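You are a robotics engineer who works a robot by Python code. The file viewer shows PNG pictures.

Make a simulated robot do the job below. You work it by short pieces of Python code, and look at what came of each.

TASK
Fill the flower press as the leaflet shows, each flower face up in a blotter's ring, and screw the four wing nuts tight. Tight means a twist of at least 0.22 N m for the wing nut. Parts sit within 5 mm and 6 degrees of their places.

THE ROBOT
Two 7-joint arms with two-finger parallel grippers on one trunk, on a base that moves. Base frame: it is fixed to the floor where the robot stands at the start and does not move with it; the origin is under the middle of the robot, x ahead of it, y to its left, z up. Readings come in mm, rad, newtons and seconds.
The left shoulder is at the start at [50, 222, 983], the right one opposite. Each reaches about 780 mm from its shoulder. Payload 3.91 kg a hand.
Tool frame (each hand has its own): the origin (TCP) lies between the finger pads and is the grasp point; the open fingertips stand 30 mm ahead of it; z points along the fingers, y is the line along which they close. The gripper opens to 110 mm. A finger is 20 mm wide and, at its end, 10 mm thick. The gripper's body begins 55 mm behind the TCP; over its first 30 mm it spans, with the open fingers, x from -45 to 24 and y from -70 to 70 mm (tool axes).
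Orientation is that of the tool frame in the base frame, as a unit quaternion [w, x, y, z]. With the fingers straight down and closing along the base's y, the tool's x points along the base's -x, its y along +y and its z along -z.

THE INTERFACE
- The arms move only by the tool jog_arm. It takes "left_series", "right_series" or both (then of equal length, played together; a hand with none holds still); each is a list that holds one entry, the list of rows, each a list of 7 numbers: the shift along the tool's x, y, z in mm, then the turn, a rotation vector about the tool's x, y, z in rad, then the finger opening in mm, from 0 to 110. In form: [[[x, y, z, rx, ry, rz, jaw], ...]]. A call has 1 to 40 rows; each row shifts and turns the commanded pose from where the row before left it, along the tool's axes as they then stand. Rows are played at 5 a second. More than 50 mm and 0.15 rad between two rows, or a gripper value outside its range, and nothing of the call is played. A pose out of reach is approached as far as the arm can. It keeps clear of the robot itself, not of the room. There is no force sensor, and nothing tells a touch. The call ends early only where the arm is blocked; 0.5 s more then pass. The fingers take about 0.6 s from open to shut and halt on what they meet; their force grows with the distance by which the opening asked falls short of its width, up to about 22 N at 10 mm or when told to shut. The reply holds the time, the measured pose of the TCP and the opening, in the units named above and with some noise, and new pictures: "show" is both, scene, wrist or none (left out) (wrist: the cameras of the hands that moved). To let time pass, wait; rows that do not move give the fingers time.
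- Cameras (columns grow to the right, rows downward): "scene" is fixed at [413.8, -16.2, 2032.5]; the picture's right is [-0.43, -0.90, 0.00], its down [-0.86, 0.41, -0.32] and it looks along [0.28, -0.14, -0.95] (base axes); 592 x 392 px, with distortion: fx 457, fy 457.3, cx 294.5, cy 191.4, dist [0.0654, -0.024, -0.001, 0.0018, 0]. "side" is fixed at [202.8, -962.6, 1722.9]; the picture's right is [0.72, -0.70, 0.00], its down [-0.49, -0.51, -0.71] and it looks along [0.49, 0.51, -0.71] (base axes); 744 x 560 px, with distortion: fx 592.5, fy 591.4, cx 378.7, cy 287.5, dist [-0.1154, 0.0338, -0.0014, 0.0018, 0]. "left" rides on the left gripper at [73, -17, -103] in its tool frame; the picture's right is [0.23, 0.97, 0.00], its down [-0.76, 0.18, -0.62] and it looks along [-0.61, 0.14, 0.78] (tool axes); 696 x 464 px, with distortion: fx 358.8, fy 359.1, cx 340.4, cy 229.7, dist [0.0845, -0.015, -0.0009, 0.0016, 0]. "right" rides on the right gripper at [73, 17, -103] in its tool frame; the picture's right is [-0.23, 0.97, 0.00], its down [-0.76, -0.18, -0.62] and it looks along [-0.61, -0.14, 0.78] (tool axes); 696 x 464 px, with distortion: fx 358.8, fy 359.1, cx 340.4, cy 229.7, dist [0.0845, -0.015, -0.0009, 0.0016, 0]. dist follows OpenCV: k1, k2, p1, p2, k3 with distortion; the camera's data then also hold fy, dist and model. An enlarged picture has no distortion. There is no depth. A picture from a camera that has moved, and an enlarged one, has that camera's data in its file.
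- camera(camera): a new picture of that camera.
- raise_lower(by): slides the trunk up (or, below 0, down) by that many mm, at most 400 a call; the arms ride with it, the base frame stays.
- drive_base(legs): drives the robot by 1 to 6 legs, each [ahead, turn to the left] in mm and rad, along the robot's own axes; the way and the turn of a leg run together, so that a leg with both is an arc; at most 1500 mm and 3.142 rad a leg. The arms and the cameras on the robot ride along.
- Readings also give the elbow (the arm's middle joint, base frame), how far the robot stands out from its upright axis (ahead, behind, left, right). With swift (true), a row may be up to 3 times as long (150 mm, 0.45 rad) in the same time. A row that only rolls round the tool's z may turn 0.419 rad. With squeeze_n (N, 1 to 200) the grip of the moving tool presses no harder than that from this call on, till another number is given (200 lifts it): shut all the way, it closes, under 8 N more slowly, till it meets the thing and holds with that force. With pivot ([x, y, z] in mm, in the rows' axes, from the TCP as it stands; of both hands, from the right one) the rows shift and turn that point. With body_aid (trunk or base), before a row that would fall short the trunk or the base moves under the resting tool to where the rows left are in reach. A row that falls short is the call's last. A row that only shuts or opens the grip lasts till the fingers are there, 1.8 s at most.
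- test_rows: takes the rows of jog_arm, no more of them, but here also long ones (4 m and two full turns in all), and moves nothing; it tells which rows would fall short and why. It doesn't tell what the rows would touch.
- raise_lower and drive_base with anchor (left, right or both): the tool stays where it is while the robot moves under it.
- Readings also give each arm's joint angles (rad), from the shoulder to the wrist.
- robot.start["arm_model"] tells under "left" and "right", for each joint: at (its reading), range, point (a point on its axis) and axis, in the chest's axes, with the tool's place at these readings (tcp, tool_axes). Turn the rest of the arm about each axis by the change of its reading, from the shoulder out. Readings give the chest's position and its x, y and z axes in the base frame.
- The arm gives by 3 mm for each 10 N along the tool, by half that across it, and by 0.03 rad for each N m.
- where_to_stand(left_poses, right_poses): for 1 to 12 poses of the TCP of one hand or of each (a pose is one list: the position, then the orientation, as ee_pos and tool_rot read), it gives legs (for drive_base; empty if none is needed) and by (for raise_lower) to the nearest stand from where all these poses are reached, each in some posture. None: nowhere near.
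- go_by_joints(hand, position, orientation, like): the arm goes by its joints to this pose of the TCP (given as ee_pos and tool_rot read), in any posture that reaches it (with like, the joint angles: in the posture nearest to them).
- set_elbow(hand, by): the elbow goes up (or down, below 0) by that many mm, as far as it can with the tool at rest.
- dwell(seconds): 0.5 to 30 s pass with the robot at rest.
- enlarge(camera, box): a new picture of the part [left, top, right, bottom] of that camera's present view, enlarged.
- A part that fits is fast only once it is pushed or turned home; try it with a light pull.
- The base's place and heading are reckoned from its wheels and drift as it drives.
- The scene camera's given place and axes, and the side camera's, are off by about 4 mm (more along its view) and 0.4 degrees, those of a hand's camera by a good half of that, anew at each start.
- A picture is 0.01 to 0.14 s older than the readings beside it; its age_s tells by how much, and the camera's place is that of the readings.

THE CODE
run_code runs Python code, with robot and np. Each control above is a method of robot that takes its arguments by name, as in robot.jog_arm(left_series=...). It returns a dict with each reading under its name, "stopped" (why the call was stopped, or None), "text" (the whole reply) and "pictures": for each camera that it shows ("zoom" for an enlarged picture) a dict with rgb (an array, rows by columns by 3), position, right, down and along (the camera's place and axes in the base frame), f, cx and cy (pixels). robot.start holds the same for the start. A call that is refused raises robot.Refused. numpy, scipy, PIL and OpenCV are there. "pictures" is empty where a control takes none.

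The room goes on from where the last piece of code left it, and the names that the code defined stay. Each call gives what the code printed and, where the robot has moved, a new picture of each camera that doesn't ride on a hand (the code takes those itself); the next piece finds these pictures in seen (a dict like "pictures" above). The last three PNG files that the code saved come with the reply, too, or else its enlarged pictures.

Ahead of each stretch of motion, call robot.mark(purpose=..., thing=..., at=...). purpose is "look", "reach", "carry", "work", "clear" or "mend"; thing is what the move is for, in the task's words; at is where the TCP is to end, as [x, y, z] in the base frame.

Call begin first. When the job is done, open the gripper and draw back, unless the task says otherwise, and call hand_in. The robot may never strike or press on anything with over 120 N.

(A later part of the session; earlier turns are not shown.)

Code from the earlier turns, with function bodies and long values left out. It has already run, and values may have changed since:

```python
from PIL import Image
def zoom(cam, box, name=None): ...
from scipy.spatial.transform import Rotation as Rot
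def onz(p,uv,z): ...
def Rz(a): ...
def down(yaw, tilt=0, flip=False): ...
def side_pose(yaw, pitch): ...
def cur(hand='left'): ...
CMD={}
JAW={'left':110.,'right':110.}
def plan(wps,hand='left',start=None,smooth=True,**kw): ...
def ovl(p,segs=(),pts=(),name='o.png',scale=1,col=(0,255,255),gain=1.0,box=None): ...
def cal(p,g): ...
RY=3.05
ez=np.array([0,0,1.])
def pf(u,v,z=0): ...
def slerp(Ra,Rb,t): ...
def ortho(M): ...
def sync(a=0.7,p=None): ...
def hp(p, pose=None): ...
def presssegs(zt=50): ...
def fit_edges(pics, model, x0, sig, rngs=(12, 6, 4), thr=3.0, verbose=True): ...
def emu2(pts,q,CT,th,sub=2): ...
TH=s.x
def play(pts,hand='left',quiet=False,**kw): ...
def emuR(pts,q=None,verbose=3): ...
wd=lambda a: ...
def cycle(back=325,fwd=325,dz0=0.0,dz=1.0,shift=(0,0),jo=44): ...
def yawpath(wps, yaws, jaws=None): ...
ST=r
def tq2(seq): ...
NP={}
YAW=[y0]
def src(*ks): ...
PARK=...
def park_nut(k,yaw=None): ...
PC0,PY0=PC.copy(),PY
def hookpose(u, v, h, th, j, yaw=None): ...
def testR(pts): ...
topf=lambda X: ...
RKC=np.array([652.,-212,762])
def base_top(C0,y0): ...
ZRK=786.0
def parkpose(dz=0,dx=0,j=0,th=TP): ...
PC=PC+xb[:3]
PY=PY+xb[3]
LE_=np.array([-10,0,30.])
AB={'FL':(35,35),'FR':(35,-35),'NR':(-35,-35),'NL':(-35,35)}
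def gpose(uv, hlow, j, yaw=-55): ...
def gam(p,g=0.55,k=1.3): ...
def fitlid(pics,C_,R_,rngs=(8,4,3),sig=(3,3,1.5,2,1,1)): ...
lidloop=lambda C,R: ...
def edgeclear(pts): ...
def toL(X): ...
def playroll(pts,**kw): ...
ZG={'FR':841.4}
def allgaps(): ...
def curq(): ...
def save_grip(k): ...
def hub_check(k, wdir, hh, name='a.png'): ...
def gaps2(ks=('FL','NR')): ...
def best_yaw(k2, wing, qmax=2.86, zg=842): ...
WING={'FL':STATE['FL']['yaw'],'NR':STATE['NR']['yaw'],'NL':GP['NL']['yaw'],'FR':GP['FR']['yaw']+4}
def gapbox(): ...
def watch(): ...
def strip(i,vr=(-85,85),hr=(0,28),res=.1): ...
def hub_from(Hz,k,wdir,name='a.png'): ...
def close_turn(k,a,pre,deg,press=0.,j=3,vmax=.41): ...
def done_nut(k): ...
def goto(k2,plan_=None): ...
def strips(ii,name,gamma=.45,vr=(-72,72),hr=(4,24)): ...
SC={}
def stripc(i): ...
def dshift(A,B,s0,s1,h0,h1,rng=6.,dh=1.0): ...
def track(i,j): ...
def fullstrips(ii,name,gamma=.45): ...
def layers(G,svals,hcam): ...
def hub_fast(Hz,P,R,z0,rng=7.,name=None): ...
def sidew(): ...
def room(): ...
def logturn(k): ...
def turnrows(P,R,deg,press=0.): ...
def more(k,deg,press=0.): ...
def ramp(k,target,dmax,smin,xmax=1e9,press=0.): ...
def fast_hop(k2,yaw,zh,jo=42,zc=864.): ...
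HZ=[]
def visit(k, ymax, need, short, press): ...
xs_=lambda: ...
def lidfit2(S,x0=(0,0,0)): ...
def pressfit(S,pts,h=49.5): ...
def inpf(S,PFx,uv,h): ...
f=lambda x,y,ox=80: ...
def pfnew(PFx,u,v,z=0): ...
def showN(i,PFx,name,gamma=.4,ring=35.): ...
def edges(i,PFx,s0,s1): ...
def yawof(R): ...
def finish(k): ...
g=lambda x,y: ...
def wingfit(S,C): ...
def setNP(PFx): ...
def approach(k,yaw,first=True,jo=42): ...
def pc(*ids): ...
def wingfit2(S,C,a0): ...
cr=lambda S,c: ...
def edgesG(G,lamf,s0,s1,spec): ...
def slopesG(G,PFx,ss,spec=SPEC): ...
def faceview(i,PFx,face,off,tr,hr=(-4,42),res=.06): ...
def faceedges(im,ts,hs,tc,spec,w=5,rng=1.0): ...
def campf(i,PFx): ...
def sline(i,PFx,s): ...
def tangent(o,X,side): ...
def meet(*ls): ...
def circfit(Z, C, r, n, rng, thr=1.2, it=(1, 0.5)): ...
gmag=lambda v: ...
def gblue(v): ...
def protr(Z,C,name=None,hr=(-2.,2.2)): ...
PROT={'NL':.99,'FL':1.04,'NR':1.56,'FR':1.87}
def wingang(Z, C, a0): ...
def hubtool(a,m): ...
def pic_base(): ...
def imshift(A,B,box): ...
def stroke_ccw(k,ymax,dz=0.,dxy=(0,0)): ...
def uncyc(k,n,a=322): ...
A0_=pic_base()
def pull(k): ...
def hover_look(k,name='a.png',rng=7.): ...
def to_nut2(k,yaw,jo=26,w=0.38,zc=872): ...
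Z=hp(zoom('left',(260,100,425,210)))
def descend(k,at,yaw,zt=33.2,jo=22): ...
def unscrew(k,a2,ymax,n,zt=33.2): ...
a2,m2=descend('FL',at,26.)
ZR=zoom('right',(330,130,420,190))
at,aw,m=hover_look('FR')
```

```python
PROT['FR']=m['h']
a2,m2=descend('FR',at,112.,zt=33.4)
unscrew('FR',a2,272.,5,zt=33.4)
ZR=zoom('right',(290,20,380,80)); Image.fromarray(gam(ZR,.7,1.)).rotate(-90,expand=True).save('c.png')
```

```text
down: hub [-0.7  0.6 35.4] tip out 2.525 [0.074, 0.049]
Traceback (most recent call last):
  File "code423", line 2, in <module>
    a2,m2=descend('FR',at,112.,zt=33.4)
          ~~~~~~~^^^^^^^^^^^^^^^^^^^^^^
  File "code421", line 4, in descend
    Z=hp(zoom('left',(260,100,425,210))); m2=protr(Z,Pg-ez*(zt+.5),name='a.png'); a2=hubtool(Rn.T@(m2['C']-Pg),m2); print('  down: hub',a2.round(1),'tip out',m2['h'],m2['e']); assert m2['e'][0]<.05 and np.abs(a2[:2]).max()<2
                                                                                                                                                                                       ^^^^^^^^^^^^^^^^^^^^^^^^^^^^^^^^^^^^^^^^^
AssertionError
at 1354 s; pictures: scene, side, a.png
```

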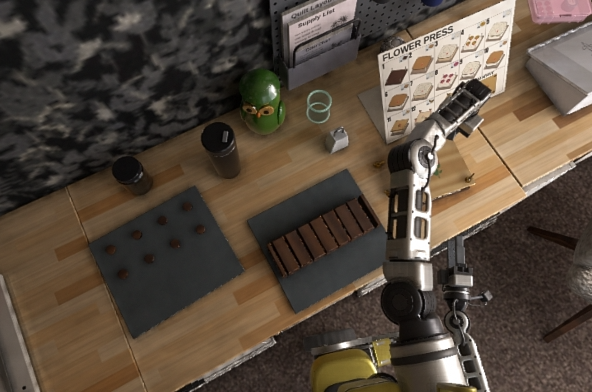

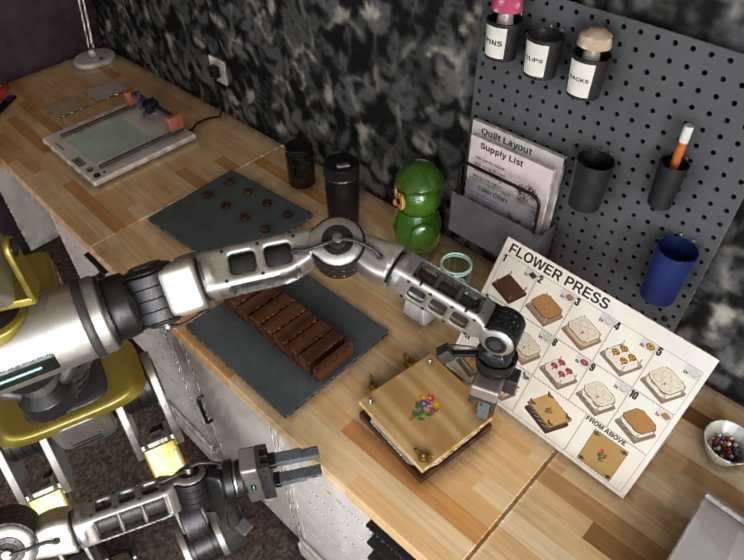

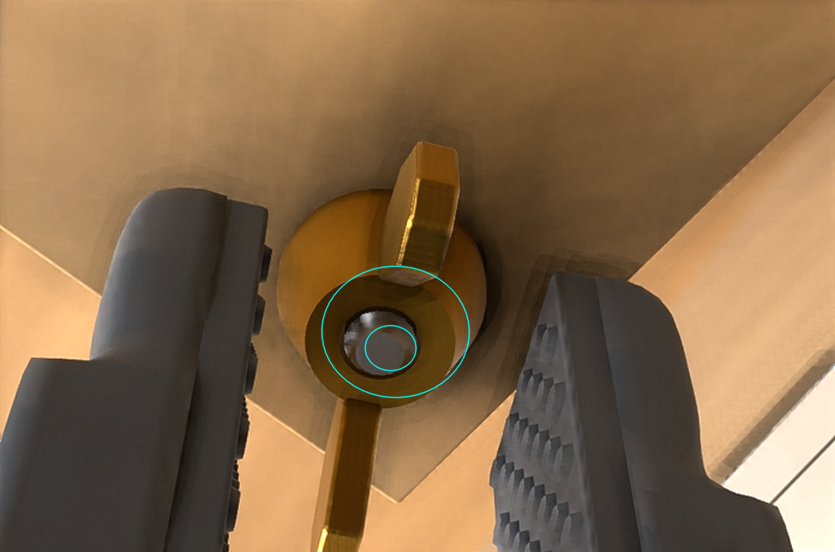

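```python
def look_down(k,zt=33.5,name='a.png',hr=(-2.,2.2)):
    Pg,Rn=CMD['left']; Z=hp(zoom('left',(260,100,425,210))); a,q1,q2=hub_fast(Z,Pg,Rn,zt,rng=3.5); m2=protr(Z,Pg+Rn@a,name=name,hr=hr); a2=hubtool(Rn.T@(m2['C']-Pg),m2)
    print('  down: hub',a2.round(1),'tip out',m2['h'],m2['side'],m2['e']); assert m2['e'][0]<.05 and np.abs(a2[:2]).max()<2.5
    NP[k]=(Pg+Rn@a2)*[1,1,0]; m2['Z']=Z; return a2,m2
def descend(k,at,yaw,zt=33.2,jo=22):
    P,R=CMD['left']; Rn=down(yaw,0,True); Pg=P+R@at+ez*zt-Rn@[0,-.1,0]; j0=JAW['left']
    play([(P+(Pg-P)*[.7,.7,.42],slerp(R,Rn,.6),j0),(P+(Pg-P)*[1,1,.85],Rn,jo),(Pg,Rn,jo)],quiet=True); YAW[0]=yaw
    return look_down(k,zt+.3)
a2,m2=look_down('FR')
unscrew('FR',a2,272.,5,zt=33.4)
ZR=zoom('right',(290,20,380,80)); Image.fromarray(gam(ZR,.7,1.)).rotate(-90,expand=True).save('c.png')
```

```text
down: hub [-0.5 -0.7 32.9] tip out 1.84 0.0 [0.01, 0.018]
1356.8 FR stroke 160 opening 5.1 q7 2.787
Traceback (most recent call last):
  File "code424", line 10, in <module>
    unscrew('FR',a2,272.,5,zt=33.4)
    ~~~~~~~^^^^^^^^^^^^^^^^^^^^^^^^
  File "code421", line 8, in unscrew
    dz=a2[2]-zt; stroke_ccw(k,ymax,dz=dz if abs(dz)>.6 else 0,dxy=(a2[0]*.7,(a2[1]+.1)*.7)); uncyc(k,n); return pull(k)
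                 ~~~~~~~~~~^^^^^^^^^^^^^^^^^^^^^^^^^^^^^^^^^^^^^^^^^^^^^^^^^^^^^^^^^^^^^^^^
  File "code417", line 9, in stroke_ccw
    playroll(pts,quiet=True); YAW[0]=ymax; PROT[k]-=deg/360; print(ST['time_s'],k,'stroke',round(deg),'opening',ST['left_opening'],'q7',ST['left_joint angles'][6]); assert ST['left_opening']<4.5
                                                                                                                                                                            ^^^^^^^^^^^^^^^^^^^^^^
AssertionError
at 1357 s; pictures: scene, side, a.png
```

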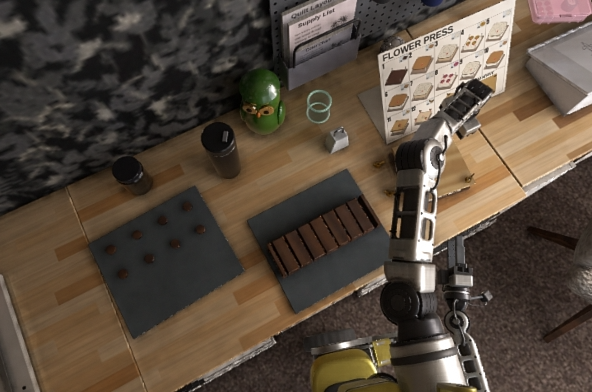

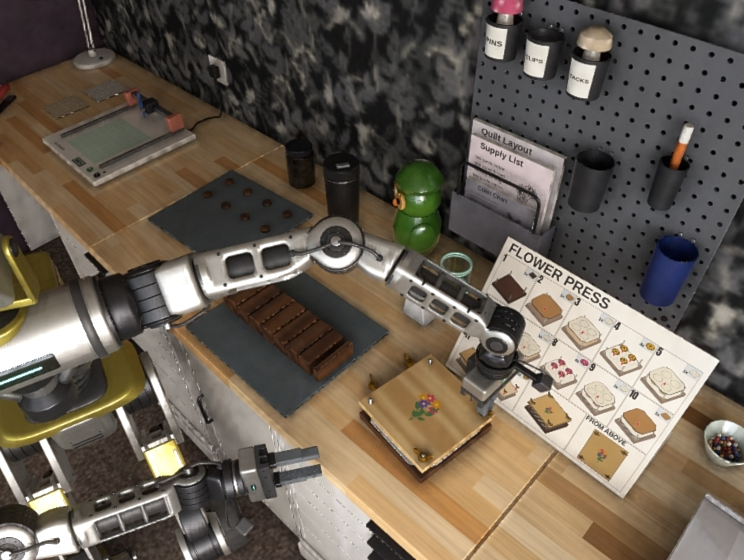

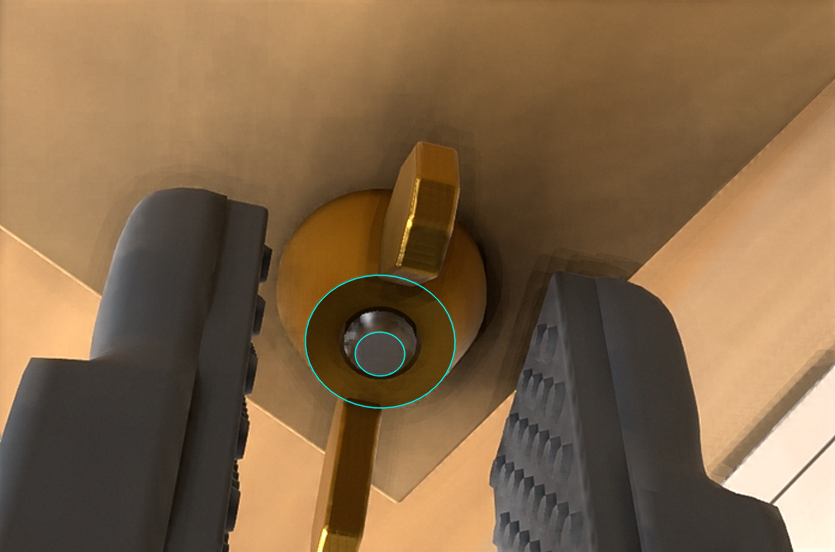

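```python
Z=hp(zoom('left',(280,110,400,190))); Image.fromarray(gam(Z,.7,1.2)).save('a.png')
ZR=zoom('right',(290,20,380,80)); Image.fromarray(gam(ZR,.7,1.)).rotate(-90,expand=True).save('c.png')
zoom('side',[460,385,510,423],'b.png'); print(cur()[0]-CMD['left'][0],imshift(A0_,pic_base(),(450,150,560,420)))
```

```text
[-0.36 -0.22  3.09] (np.int64(-6), np.int64(-36), 0.99)
at 1357 s; pictures: a.png, c.png, b.png
```

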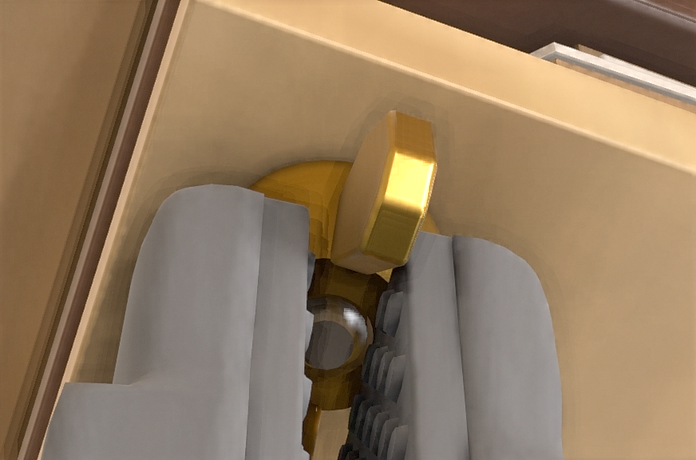

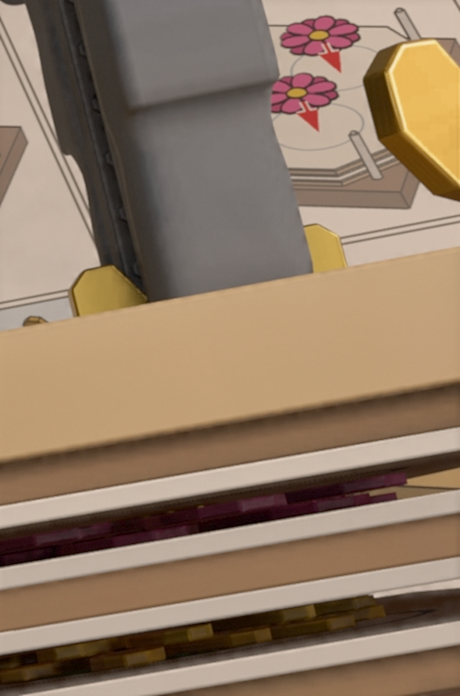

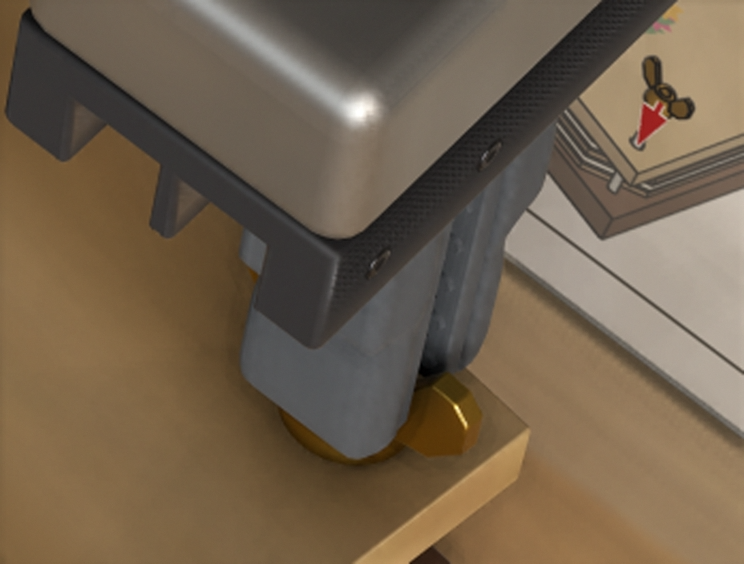

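```python
pts=cycle(back=-326,fwd=-326,dz0=-1.0,dz=-1.0); s=tq2(pts); assert 'every' in s,s
playroll(pts,quiet=True); PROT['FR']-=1; print(ST['time_s'],ST['left_opening'],cur()[0]-CMD['left'][0]); assert ST['left_opening']<4.5
uncyc('FR',4); pull('FR')
ZR=zoom('right',(290,20,380,80)); Image.fromarray(gam(ZR,.7,1.)).rotate(-90,expand=True).save('c.png'); zoom('side',[460,385,510,423],'b.png')
```

```text
1365.0 2.7 [-0.06  1.08  4.39]
1373.6 FR tip out -0.59 opening 2.7 dP [ 0.7 -1.1  5.4]
1382.0 FR tip out -1.59 opening 2.7 dP [-0.4  0.2  5.4]
1390.7 FR tip out -2.59 opening 2.7 dP [-1.7  0.8  6.8]
1398.9 FR tip out -3.59 opening 2.7 dP [ 0.  -1.3  6.7]
pull: press moved (np.int64(0), np.int64(1), 0.99) near-left corner (np.int64(0), np.int64(1), 0.99) hand [-2.2 -0.1  6.8] 2.7
at 1400 s; pictures: scene, side, c.png, b.png
```

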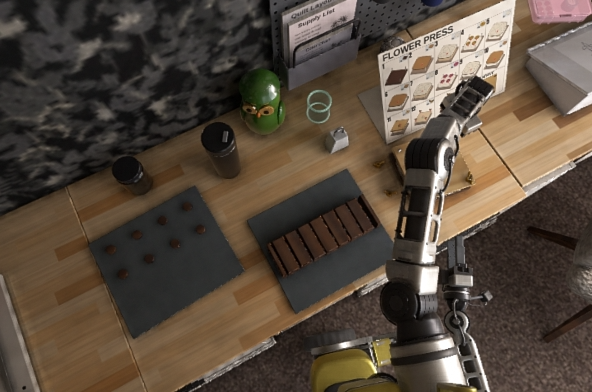

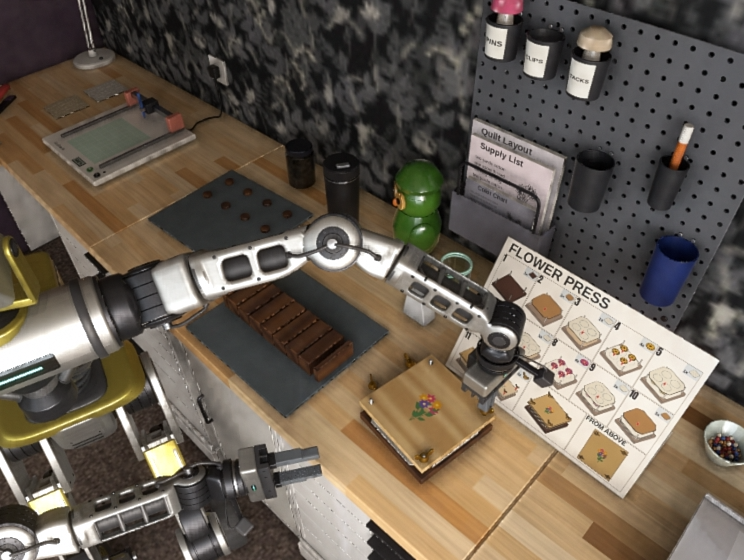

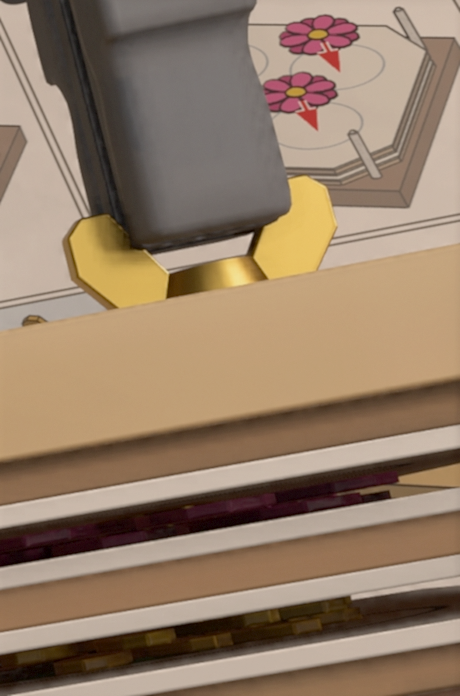

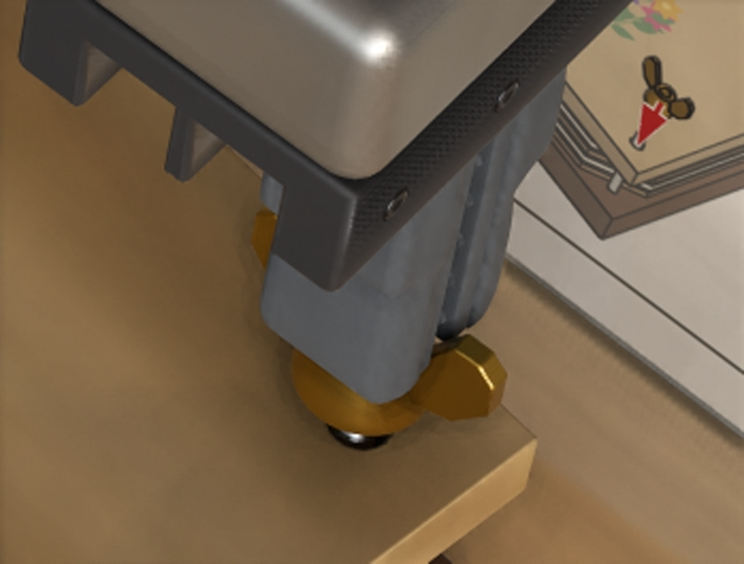

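```python
sync(1.0); print(CMD['left'][0])
for k in ZG: ZG[k]+=2.3
PARK['FR'][2]=786.6
park_nut('FR',262.)
NP['NR']=NP['NR']+[0,-2.5,0]
to_nut2('NR',86.,zc=878)
at,aw,m=hover_look('NR')
zoom('side',[340,320,460,410],'b.png')
```

```text
sync [-0.15  0.22  6.17] [-0.26  0.01 -0.03]
[ 767.91 -658.97  850.58]
11 every row is in reach
t=1402.3 P [ 736.  -449.9  787.8] dP [1.  0.1 1.2] dR [0.   0.   0.13] jaw 2.7 q [ 0.21  2.12 -1.28  1.78  2.23 -0.6   2.65] elb [ 662. -297. 1208.] chest z 1070.5
13 every row is in reach
1405.6 NR hub [-0.6  1.  50. ] 2.01 tip out 1.63 -0.048 [6.21, 2.07] wings 98.5 expected 86 q7 0.185
at 1406 s; pictures: scene, side, a.png, b.png
```

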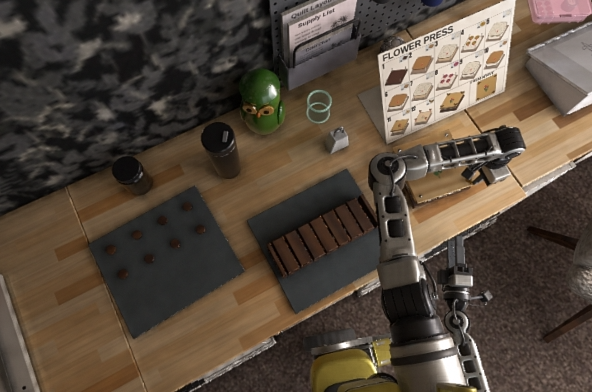

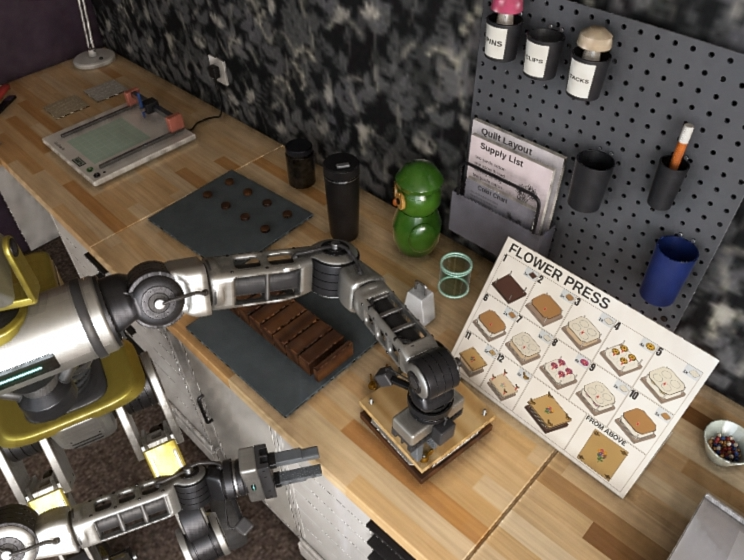

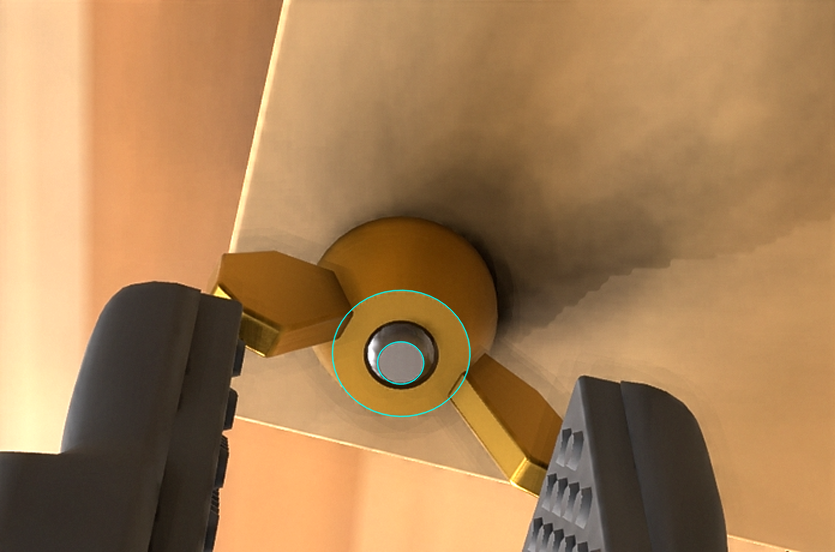

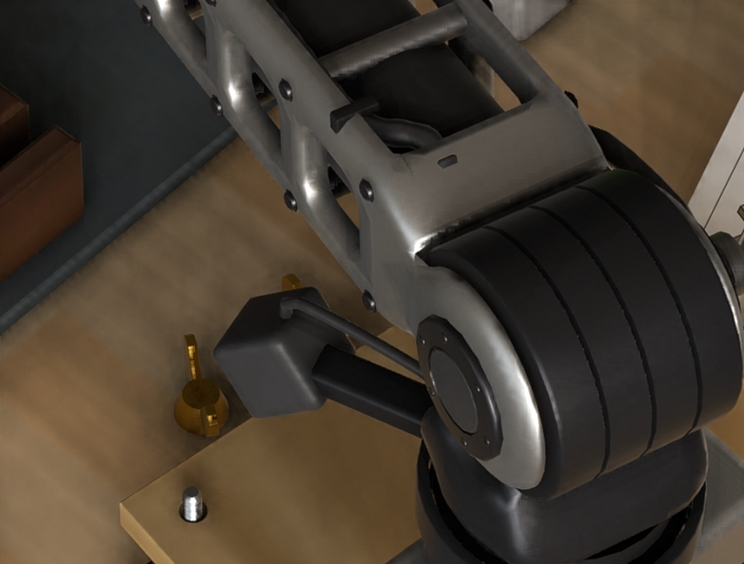

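```python
Z=HZ[-1][2]; aw=wingang(Z,m['C'],150.); print(aw); assert 135<aw<170
def uncyc(k,n,a=322,ref=None):
    ref=(cur()[0]-CMD['left'][0])[2] if ref is None else ref; dev=0.
    for i in range(n):
        corr_=dev if abs(dev)>.9 else 0.
        if corr_: CMD['left']=(CMD['left'][0]+ez*corr_*.7,CMD['left'][1]); dev*=.3
        pts=cycle(back=-a,fwd=-a,dz0=corr_*.7,dz=-(a+38)/360); s=tq2(pts); assert 'every' in s,s
        playroll(pts,quiet=True); PROT[k]-=(a+38)/360; d=cur()[0]-CMD['left'][0]; dev=.35*dev+.65*(d[2]-ref); print(ST['time_s'],k,'tip out',round(PROT[k],2),'opening',ST['left_opening'],'dP',d.round(1)); assert ST['left_opening']<6
P,R=CMD['left']; Rn=down(aw,0,True); Pg=P+R@at+ez*34.-Rn@[0,-.1,0]
play([(P+(Pg-P)*[.3,.3,.0],slerp(R,Rn,.3),34),(P+(Pg-P)*[.7,.7,.1],slerp(R,Rn,.68),34),(P+(Pg-P)*[1,1,.45],slerp(R,Rn,.95),30),(P+(Pg-P)*[1,1,.85],Rn,22),(Pg,Rn,22)],quiet=True,swift=True); YAW[0]=aw
a2,m2=look_down('NR',34.); PROT['NR']=m2['h']; print(ST['left_joint angles'])
```

```text
158.13999684578604
Traceback (most recent call last):
  File "code428", line 10, in <module>
    play([(P+(Pg-P)*[.3,.3,.0],slerp(R,Rn,.3),34),(P+(Pg-P)*[.7,.7,.1],slerp(R,Rn,.68),34),(P+(Pg-P)*[1,1,.45],slerp(R,Rn,.95),30),(P+(Pg-P)*[1,1,.85],Rn,22),(Pg,Rn,22)],quiet=True,swift=True); YAW[0]=aw
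    ~~~~^^^^^^^^^^^^^^^^^^^^^^^^^^^^^^^^^^^^^^^^^^^^^^^^^^^^^^^^^^^^^^^^^^^^^^^^^^^^^^^^^^^^^^^^^^^^^^^^^^^^^^^^^^^^^^^^^^^^^^^^^^^^^^^^^^^^^^^^^^^^^^^^^^^^^^^^^^^^^^^^^^^^^^^^^^^^^^^^^^^^^^^^
  File "code52", line 4, in play
    q0=np.array(ST[hand+'_joint angles']); r=_play0(pts,hand,quiet,**kw)
                                             ~~~~~~^^^^^^^^^^^^^^^^^^^^^
  File "code17", line 49, in play
    r=robot.jog_arm(**{hand+'_series':[rows]},**kw); ST=r
Refused: row 2 steps farther than a row can; nothing moved
at 1406 s; pictures: scene, side
```

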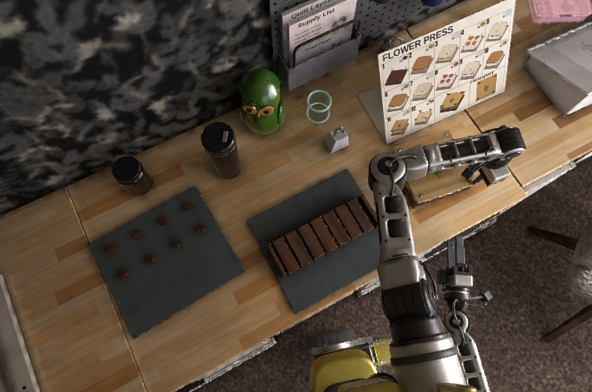

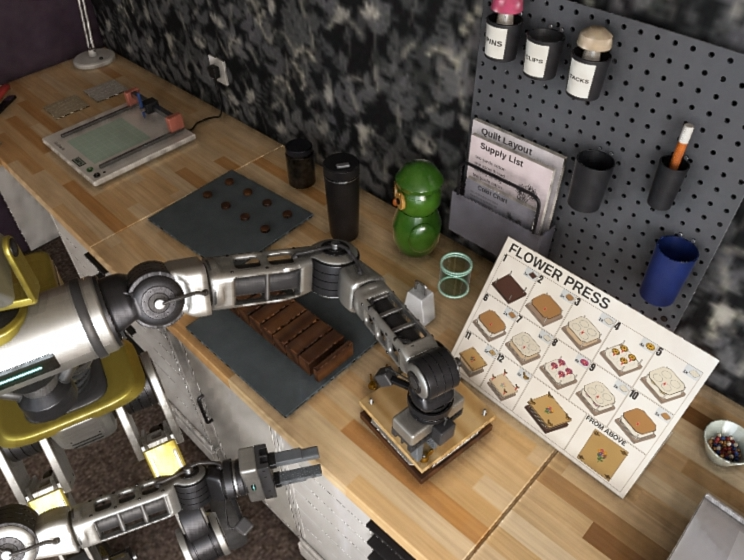

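```python
play([(P+(Pg-P)*[.3,.3,.0],slerp(R,Rn,.25),34),(P+(Pg-P)*[.7,.7,.1],slerp(R,Rn,.58),34),(P+(Pg-P)*[1,1,.42],slerp(R,Rn,.88),32),(P+(Pg-P)*[1,1,.85],Rn,24),(Pg,Rn,22)],quiet=True,swift=True); YAW[0]=aw
a2,m2=look_down('NR',34.); PROT['NR']=m2['h']; print(ST['left_joint angles'])
ymax=float(min(244,aw+np.degrees(2.85-ST['left_joint angles'][6]))); print(ymax)
unscrew('NR',a2,ymax,5,zt=33.8)
ZR=zoom('right',(250,0,340,60)); Image.fromarray(gam(ZR,.7,1.)).rotate(-90,expand=True).save('c.png'); zoom('side',[395,425,450,466],'b.png')
```

```text
down: hub [-0.4 -0.2 34.7] tip out 1.535 -0.007 [0.011, 0.015]
[0.367, 1.365, -0.298, 1.52, 1.374, -1.642, 1.438]
239.0416375182583
1409.0 NR stroke 81 opening 2.4 q7 2.84
1417.3 NR tip out 0.31 opening 2.4 dP [ 0.6 -1.5  0.4]
1425.5 NR tip out -0.69 opening 2.4 dP [-0.4 -1.5  0.2]
1433.7 NR tip out -1.69 opening 2.4 dP [ 0.5 -0.6  2.9]
1442.0 NR tip out -2.69 opening 2.4 dP [0.8 1.4 1.2]
1450.0 NR tip out -3.69 opening 2.4 dP [-0.2 -0.3  0.4]
pull: press moved (np.int64(0), np.int64(2), 0.99) near-left corner (np.int64(0), np.int64(1), 0.99) hand [ 1.1 -0.1 -0.3] 2.4
at 1451 s; pictures: scene, side, a.png, c.png, b.png
```

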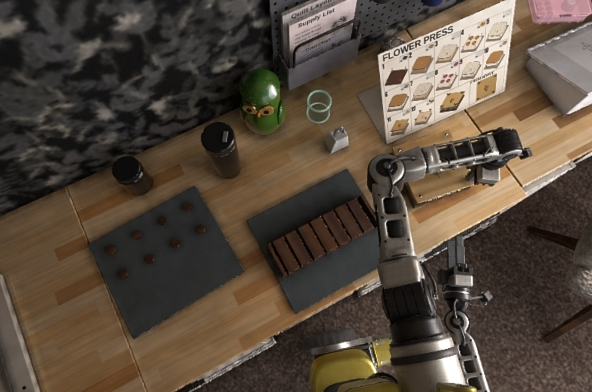

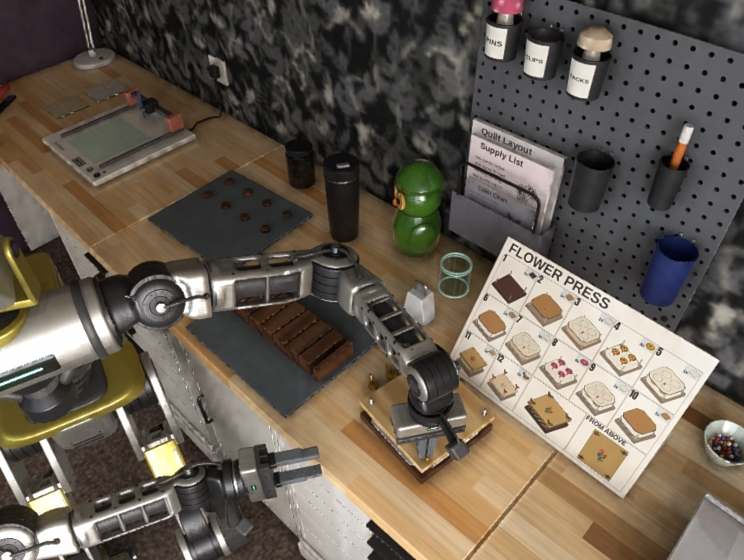

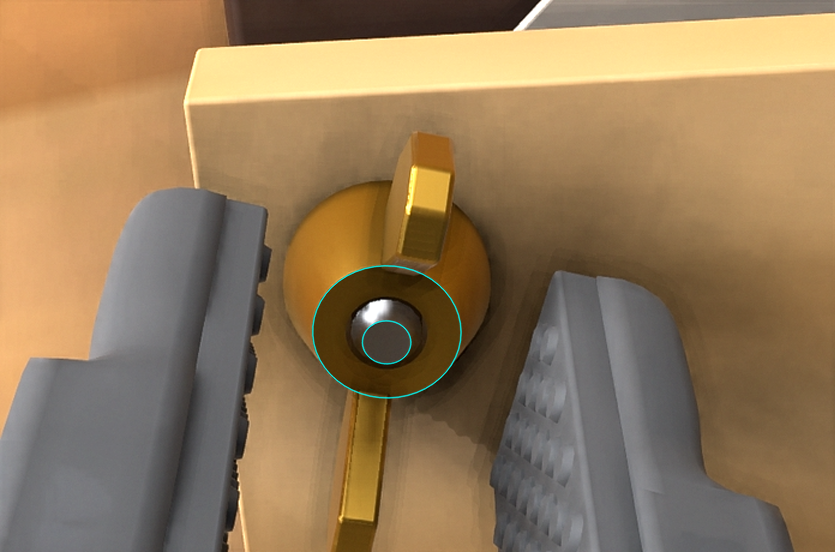

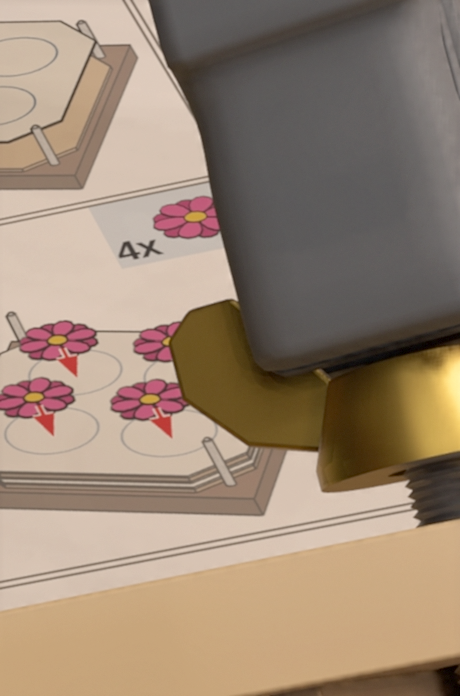

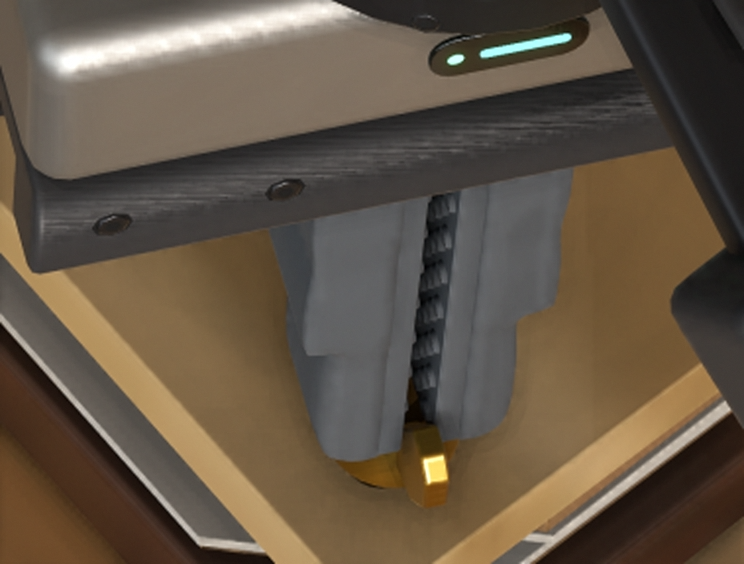

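```python
PARK['NR'][2]=783.8
park_nut('NR',238.)
S=cal(zoom('side',[345,345,505,490]),'side'); Image.fromarray(S['rgb']).save('a.png')
Cs_=cal(zoom('scene',[385,120,495,215]),'scene'); Image.fromarray(Cs_['rgb']).save('b.png')
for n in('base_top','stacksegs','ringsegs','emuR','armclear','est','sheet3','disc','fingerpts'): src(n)
```

```text
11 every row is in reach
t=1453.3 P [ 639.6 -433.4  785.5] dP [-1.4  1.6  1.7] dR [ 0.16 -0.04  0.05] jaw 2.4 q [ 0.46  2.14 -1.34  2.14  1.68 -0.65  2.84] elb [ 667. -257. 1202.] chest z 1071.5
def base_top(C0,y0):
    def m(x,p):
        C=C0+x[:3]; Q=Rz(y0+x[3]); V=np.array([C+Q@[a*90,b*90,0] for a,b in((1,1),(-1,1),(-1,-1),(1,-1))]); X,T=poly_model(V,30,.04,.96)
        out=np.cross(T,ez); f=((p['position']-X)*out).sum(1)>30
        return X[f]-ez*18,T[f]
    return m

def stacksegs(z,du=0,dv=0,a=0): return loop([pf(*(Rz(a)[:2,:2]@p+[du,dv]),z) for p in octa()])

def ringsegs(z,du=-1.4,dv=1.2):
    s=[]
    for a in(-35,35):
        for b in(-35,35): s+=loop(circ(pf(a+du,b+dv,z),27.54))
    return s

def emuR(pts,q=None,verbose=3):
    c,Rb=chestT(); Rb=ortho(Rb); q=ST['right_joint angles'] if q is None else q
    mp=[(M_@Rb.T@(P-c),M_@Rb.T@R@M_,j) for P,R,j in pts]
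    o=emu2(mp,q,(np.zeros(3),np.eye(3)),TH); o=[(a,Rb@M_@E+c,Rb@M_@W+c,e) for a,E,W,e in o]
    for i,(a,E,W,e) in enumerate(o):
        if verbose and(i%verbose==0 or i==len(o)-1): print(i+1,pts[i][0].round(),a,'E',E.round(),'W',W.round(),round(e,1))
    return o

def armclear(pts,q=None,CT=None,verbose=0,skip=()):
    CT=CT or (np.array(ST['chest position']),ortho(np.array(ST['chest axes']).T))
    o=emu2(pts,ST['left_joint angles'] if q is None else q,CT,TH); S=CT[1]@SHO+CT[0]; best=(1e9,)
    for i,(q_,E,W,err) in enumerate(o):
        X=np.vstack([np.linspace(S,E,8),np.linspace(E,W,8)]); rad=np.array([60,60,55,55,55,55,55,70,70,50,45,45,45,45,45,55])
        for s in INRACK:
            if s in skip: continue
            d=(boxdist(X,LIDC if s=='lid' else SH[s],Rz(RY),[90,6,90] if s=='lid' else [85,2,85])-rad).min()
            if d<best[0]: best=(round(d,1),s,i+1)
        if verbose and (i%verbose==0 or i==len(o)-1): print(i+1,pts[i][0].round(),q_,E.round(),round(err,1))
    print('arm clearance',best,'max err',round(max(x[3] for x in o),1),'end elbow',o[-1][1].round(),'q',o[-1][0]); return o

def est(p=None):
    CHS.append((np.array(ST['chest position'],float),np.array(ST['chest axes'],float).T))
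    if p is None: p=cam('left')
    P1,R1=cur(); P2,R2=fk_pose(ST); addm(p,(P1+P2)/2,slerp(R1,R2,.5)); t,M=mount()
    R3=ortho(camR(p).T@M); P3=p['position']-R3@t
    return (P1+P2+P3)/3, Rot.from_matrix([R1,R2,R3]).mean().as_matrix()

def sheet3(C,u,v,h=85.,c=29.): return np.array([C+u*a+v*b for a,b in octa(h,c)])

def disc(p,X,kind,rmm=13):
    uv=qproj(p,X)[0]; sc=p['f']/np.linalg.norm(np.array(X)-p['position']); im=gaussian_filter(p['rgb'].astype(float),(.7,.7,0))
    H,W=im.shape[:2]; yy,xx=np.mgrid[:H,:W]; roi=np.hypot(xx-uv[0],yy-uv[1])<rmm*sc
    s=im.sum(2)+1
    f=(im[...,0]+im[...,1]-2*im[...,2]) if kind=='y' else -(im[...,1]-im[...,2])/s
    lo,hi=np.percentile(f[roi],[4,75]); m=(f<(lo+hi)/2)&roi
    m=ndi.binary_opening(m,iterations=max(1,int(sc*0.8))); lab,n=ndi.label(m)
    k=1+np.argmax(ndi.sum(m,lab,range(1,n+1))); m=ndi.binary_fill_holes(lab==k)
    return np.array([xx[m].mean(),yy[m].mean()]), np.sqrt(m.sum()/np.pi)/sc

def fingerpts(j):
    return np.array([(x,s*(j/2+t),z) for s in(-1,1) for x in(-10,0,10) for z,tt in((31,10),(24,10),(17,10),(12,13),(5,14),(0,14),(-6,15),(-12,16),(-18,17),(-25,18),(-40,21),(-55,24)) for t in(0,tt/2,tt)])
at 1453 s; pictures: scene, side, a.png, b.png
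```

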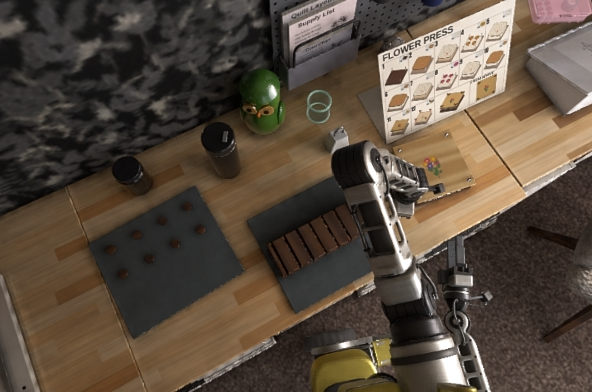

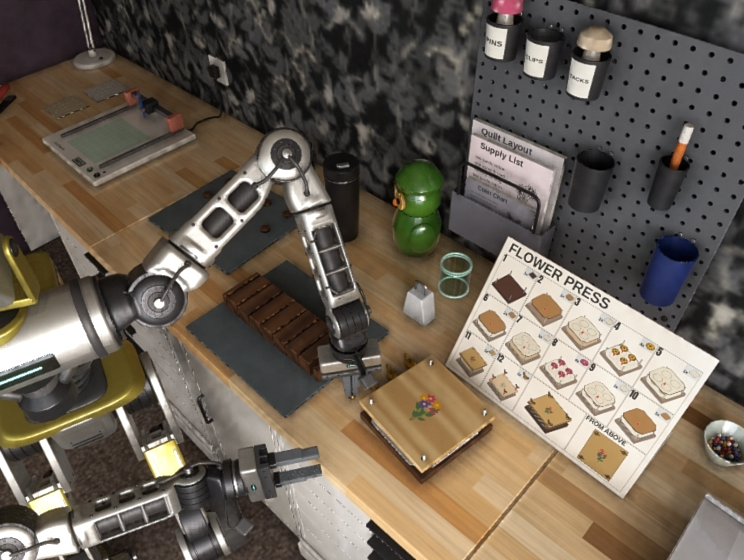

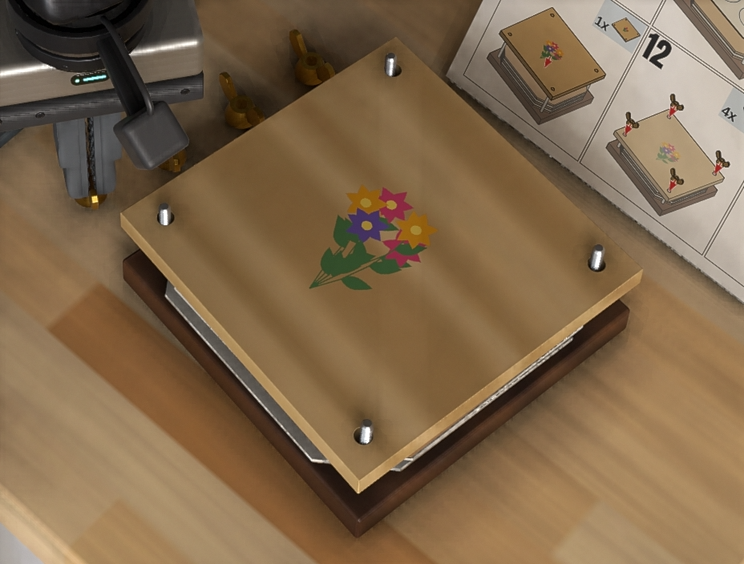

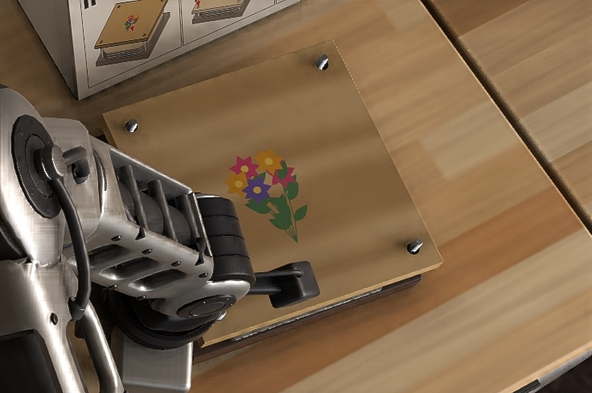

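```python
PF7=pressfit(S,dict(NL=(163.5,205),FL=(391,55),FR=(598,247),NR=(366,422))); print(PF7)
xb=fit_edges([S],base_top(PF7[0],PF7[1]),[0,0,0,0],(3,3,.01,1.5),rngs=(6,4,3))
Cl,Rl=fitlid([S,Cs_],PF7[0]+ez*33.4,side_pose(PF7[1],0),sig=(3,3,1,2,.5,.5))
PCa,PYa=PC.copy(),PY
PC=PF7[0]+xb[:3]*.5; PY=PF7[1]+xb[3]*.5; pu=wd(PY); pv=wd(PY+90); SC.clear(); print(PC,PY,'from start',PC-PC0,PY-PY0,'lid',topf(Cl))
ovl(S,presssegs(49.5)+lidloop(Cl,Rl),name='a.png',scale=1.3)
print(CMD['right'][0],JAW,ST['right_joint angles'],RKC,RY,ZRK)
P,R=CMD['right']
hook=[hookpose(-110,0,32,8,50),hookpose(-52,0,28,8,20),hookpose(-52,0,75,2,20)]
a=plan(hook,hand='right'); print('hook',testR(a)); o=emuR(a,verbose=6)
b=plan([parkpose(30),parkpose(0)],hand='right',start=a[-1]); print('park',testR(a+b)); o=emuR(a+b,verbose=6)
c=plan([(np.array([524.,-748,828]),side_pose(-28,.5),0)],hand='right',start=a[-1]); print('hold',testR(a+c))
print(robot.where_to_stand(right_poses=[[*map(float,p[0]),*map(float,np.roll(Rot.from_matrix(p[1]).as_quat(),1))] for p in(hook[1],parkpose(0),c[-1])])['text'])
```

```text
(array([ 697.42, -584.49,  758.2 ]), np.float64(-5.670105642802429), [[-0.26, 0.23], [0.4, 0.14], [0.2, -0.09], [-0.35, -0.28]])
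fit [ 0.22 -0.17  0.    0.11] n [60] med 0.05
fit [ 0.27 -0.65 -1.45 -0.75  0.22  0.07] n [185, 168] med 0.6
lid [ 697.69 -585.14  790.15] yaw -6.42 tilt -0.22 roll 0.07
[ 697.53 -584.58  758.2 ] -5.614652916937209 from start [12.26 11.15  0.  ] 4.17534708306279 lid [ 0.22 -0.55 31.95]
[ 462.99 -511.13  791.6 ] {'left': 0.0, 'right': 52.0} [0.586, -0.271, -1.588, 1.196, -1.36, -0.257, 0.393] [ 652. -212.  762.] 3.05 786.0
hook right hand would fall short: row 2, 3, 4, 5, 6 (row 2: the arm would meet the robot's body; short by 8.0 mm and 0.035 rad; no clear posture reaches the last pose from here; with body_aid the robot loo
1 [ 470. -520.  799.] [ 0.62 -0.3  -1.57  1.15 -1.41 -0.19  0.46] E [  34. -335.  845.] W [ 302. -433.  801.] 0.0
7 [ 617. -577.  830.] [-1.15 -0.4  -2.57  0.03 -2.86 -2.01  3.  ] E [149.  64. 977.] W [310. 273. 861.] 817.4
8 [ 616. -577.  844.] [-1.15 -0.4  -2.57  0.03 -2.86 -2.01  3.  ] E [149.  64. 977.] W [310. 273. 861.] 813.9
park right hand would fall short: row 2, 3, 4, 5, 6, 13, 14, 15, 16, 17 (row 2: the arm would meet the robot's body; short by 8.0 mm and 0.035 rad; no clear posture reaches the last pose from here; with bo
1 [ 470. -520.  799.] [ 0.62 -0.3  -1.57  1.15 -1.41 -0.19  0.46] E [  34. -335.  845.] W [ 302. -433.  801.] 0.0
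7 [ 617. -577.  830.] [-1.15 -0.4  -2.57  0.03 -2.86 -2.01  3.  ] E [149.  64. 977.] W [310. 273. 861.] 817.4
13 [ 588. -414.  844.] [-1.15 -0.4  -2.57  0.03 -2.86 -2.01  3.  ] E [149.  64. 977.] W [310. 273. 861.] 655.3
18 [ 566. -283.  811.] [-1.15 -0.4  -2.57  0.03 -2.86 -2.01  3.  ] E [149.  64. 977.] W [310. 273. 861.] 542.1
hold right hand would fall short: row 2, 3, 4, 5, 6 (row 2: the arm would meet the robot's body; short by 8.0 mm and 0.035 rad; no clear posture reaches the last pose from here; with body_aid the robot loo
legs: [[75.0, 0.0], [0.0, 1.047]]
by: 0.0
at 1453 s; pictures: scene, side, a.png
```

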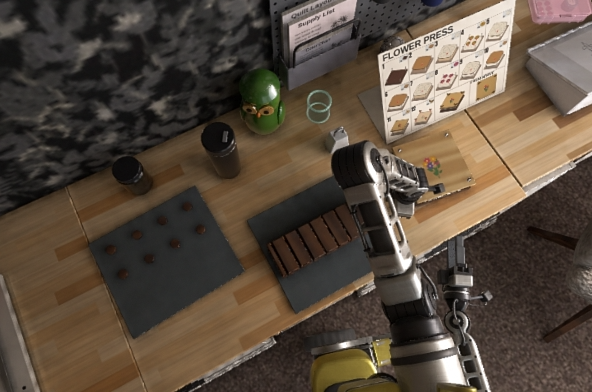

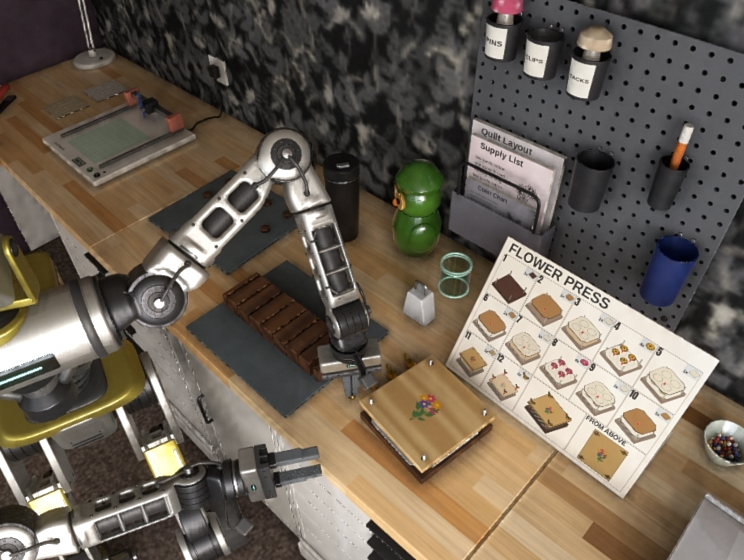

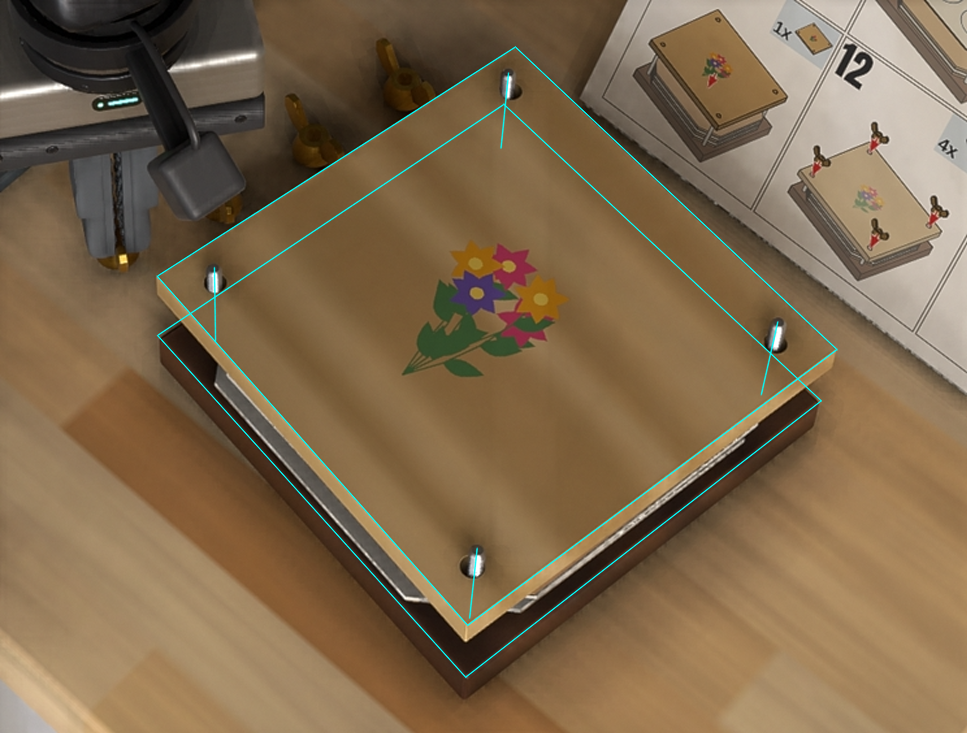

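```python
BC=np.array([194.3,-156.2,0]); DT=43.6
asif=lambda p,f=1.:(BC+Rz(-DT*f)@(p[0]-BC),Rz(-DT*f)@p[1],p[2])
def tippose(h,u=81.,v=0.,yaw=-55): R_=down(yaw,30,True); return pf(u,v,h)-R_@LE_,R_,0
P,R=CMD['left']; y0=YAW[0]; Pw,Rw,_=tippose(39.4+55); z=lambda q,h:np.array([q[0],q[1],h])
first=[(P,R,18),(P+ez*16,R,20)]; P1=first[-1][0]; d=(Pw-P1)*[1,1,0]
ys=[y0+(-55-y0)*f for f in(.12,.32,.56,.8,1)]; ls=[0,0,6,18,30]
wps=[(w_,down(y_,l_,True),j_) for w_,y_,l_,j_ in zip([z(P1,835),z(P1+d*.12,868),z(P1+d*.45,890),z(P1+d*.82,892),Pw],ys,ls,(20,16,10,4,0))]
ptsL=first+plan(wps,start=first[-1],v=42,w=.38,acc=18); print(len(ptsL),tq2(ptsL),Pw)
turnL=[asif(ptsL[-1],f) for f in np.linspace(0,1,7)[1:]]
later=[tippose(37),tippose(14,77),(Pw,Rw,57)]+[gpose(np.array(AB[k]),7,57) for k in('FL','FR','NR','NL')]
print(tq2(ptsL+turnL+[asif(p) for p in later])); o=emu2(ptsL+turnL+[asif(p) for p in later],ST['left_joint angles'],(np.array(ST['chest position']),ortho(np.array(ST['chest axes']).T)),TH)
for i in(5,9,len(ptsL)-1,len(ptsL)+5,len(ptsL)+6,len(ptsL)+7,-4,-3,-2,-1): print(i,o[i][0],o[i][1].round(),round(o[i][3],1))
PR_,RR_=CMD['right']; ptsR=[(PR_+ez*h,RR_,52) for h in(3,9,16,23,27,28)]
turnR=[asif(ptsR[-1],f) for f in np.linspace(0,1,7)[1:]]
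laterR=hook+[parkpose(30),parkpose(0),hookpose(-99,-10,16.3,14,44),hookpose(-56,-11,31,11.5,8),(np.array([524.,-748,828]),side_pose(-28,.5),0)]
print(testR(ptsR+turnR+[asif(p) for p in laterR]),edgeclear([(PR_,RR_,52)]+ptsR))
```

```text
17 every row is in reach [ 774.51 -587.31  883.58]
every row is in reach
5 [ 0.67  2.28 -1.27  2.15  1.84 -0.93  1.45] [ 655. -209. 1216.] 0.0
9 [ 0.8   2.06 -1.12  1.81  1.83 -1.35 -0.14] [ 682. -241. 1163.] 0.0
16 [ 0.74  2.05 -1.2   1.73  1.47 -0.71 -2.35] [ 682. -248. 1165.] 0.0
22 [ 1.18  0.53 -0.85  1.08  0.8  -1.36 -2.7 ] [ 474. -532.  984.] 0.0
23 [ 1.11  0.53 -0.9   1.04  0.79 -1.23 -2.69] [ 474. -525.  964.] 0.0
24 [ 1.07  0.52 -0.92  1.03  0.78 -1.18 -2.67] [ 473. -522.  955.] 0.0
-4 [ 0.96  0.67 -0.95  1.38  0.76 -1.25 -2.48] [ 516. -498.  941.] 0.0
-3 [ 1.09  0.42 -0.97  1.02  0.72 -1.19 -2.57] [ 443. -527.  952.] 0.0
-2 [ 1.03  0.43 -1.03  1.27  0.65 -1.31 -2.35] [ 446. -520.  938.] 0.0
-1 [ 0.92  0.66 -1.    1.6   0.68 -1.36 -2.27] [ 514. -494.  932.] 0.0
every row is in reach [16.0, 19.0, 24.9, 31.9, 38.8, 42.8, 43.8]
at 1453 s; pictures: scene, side
```

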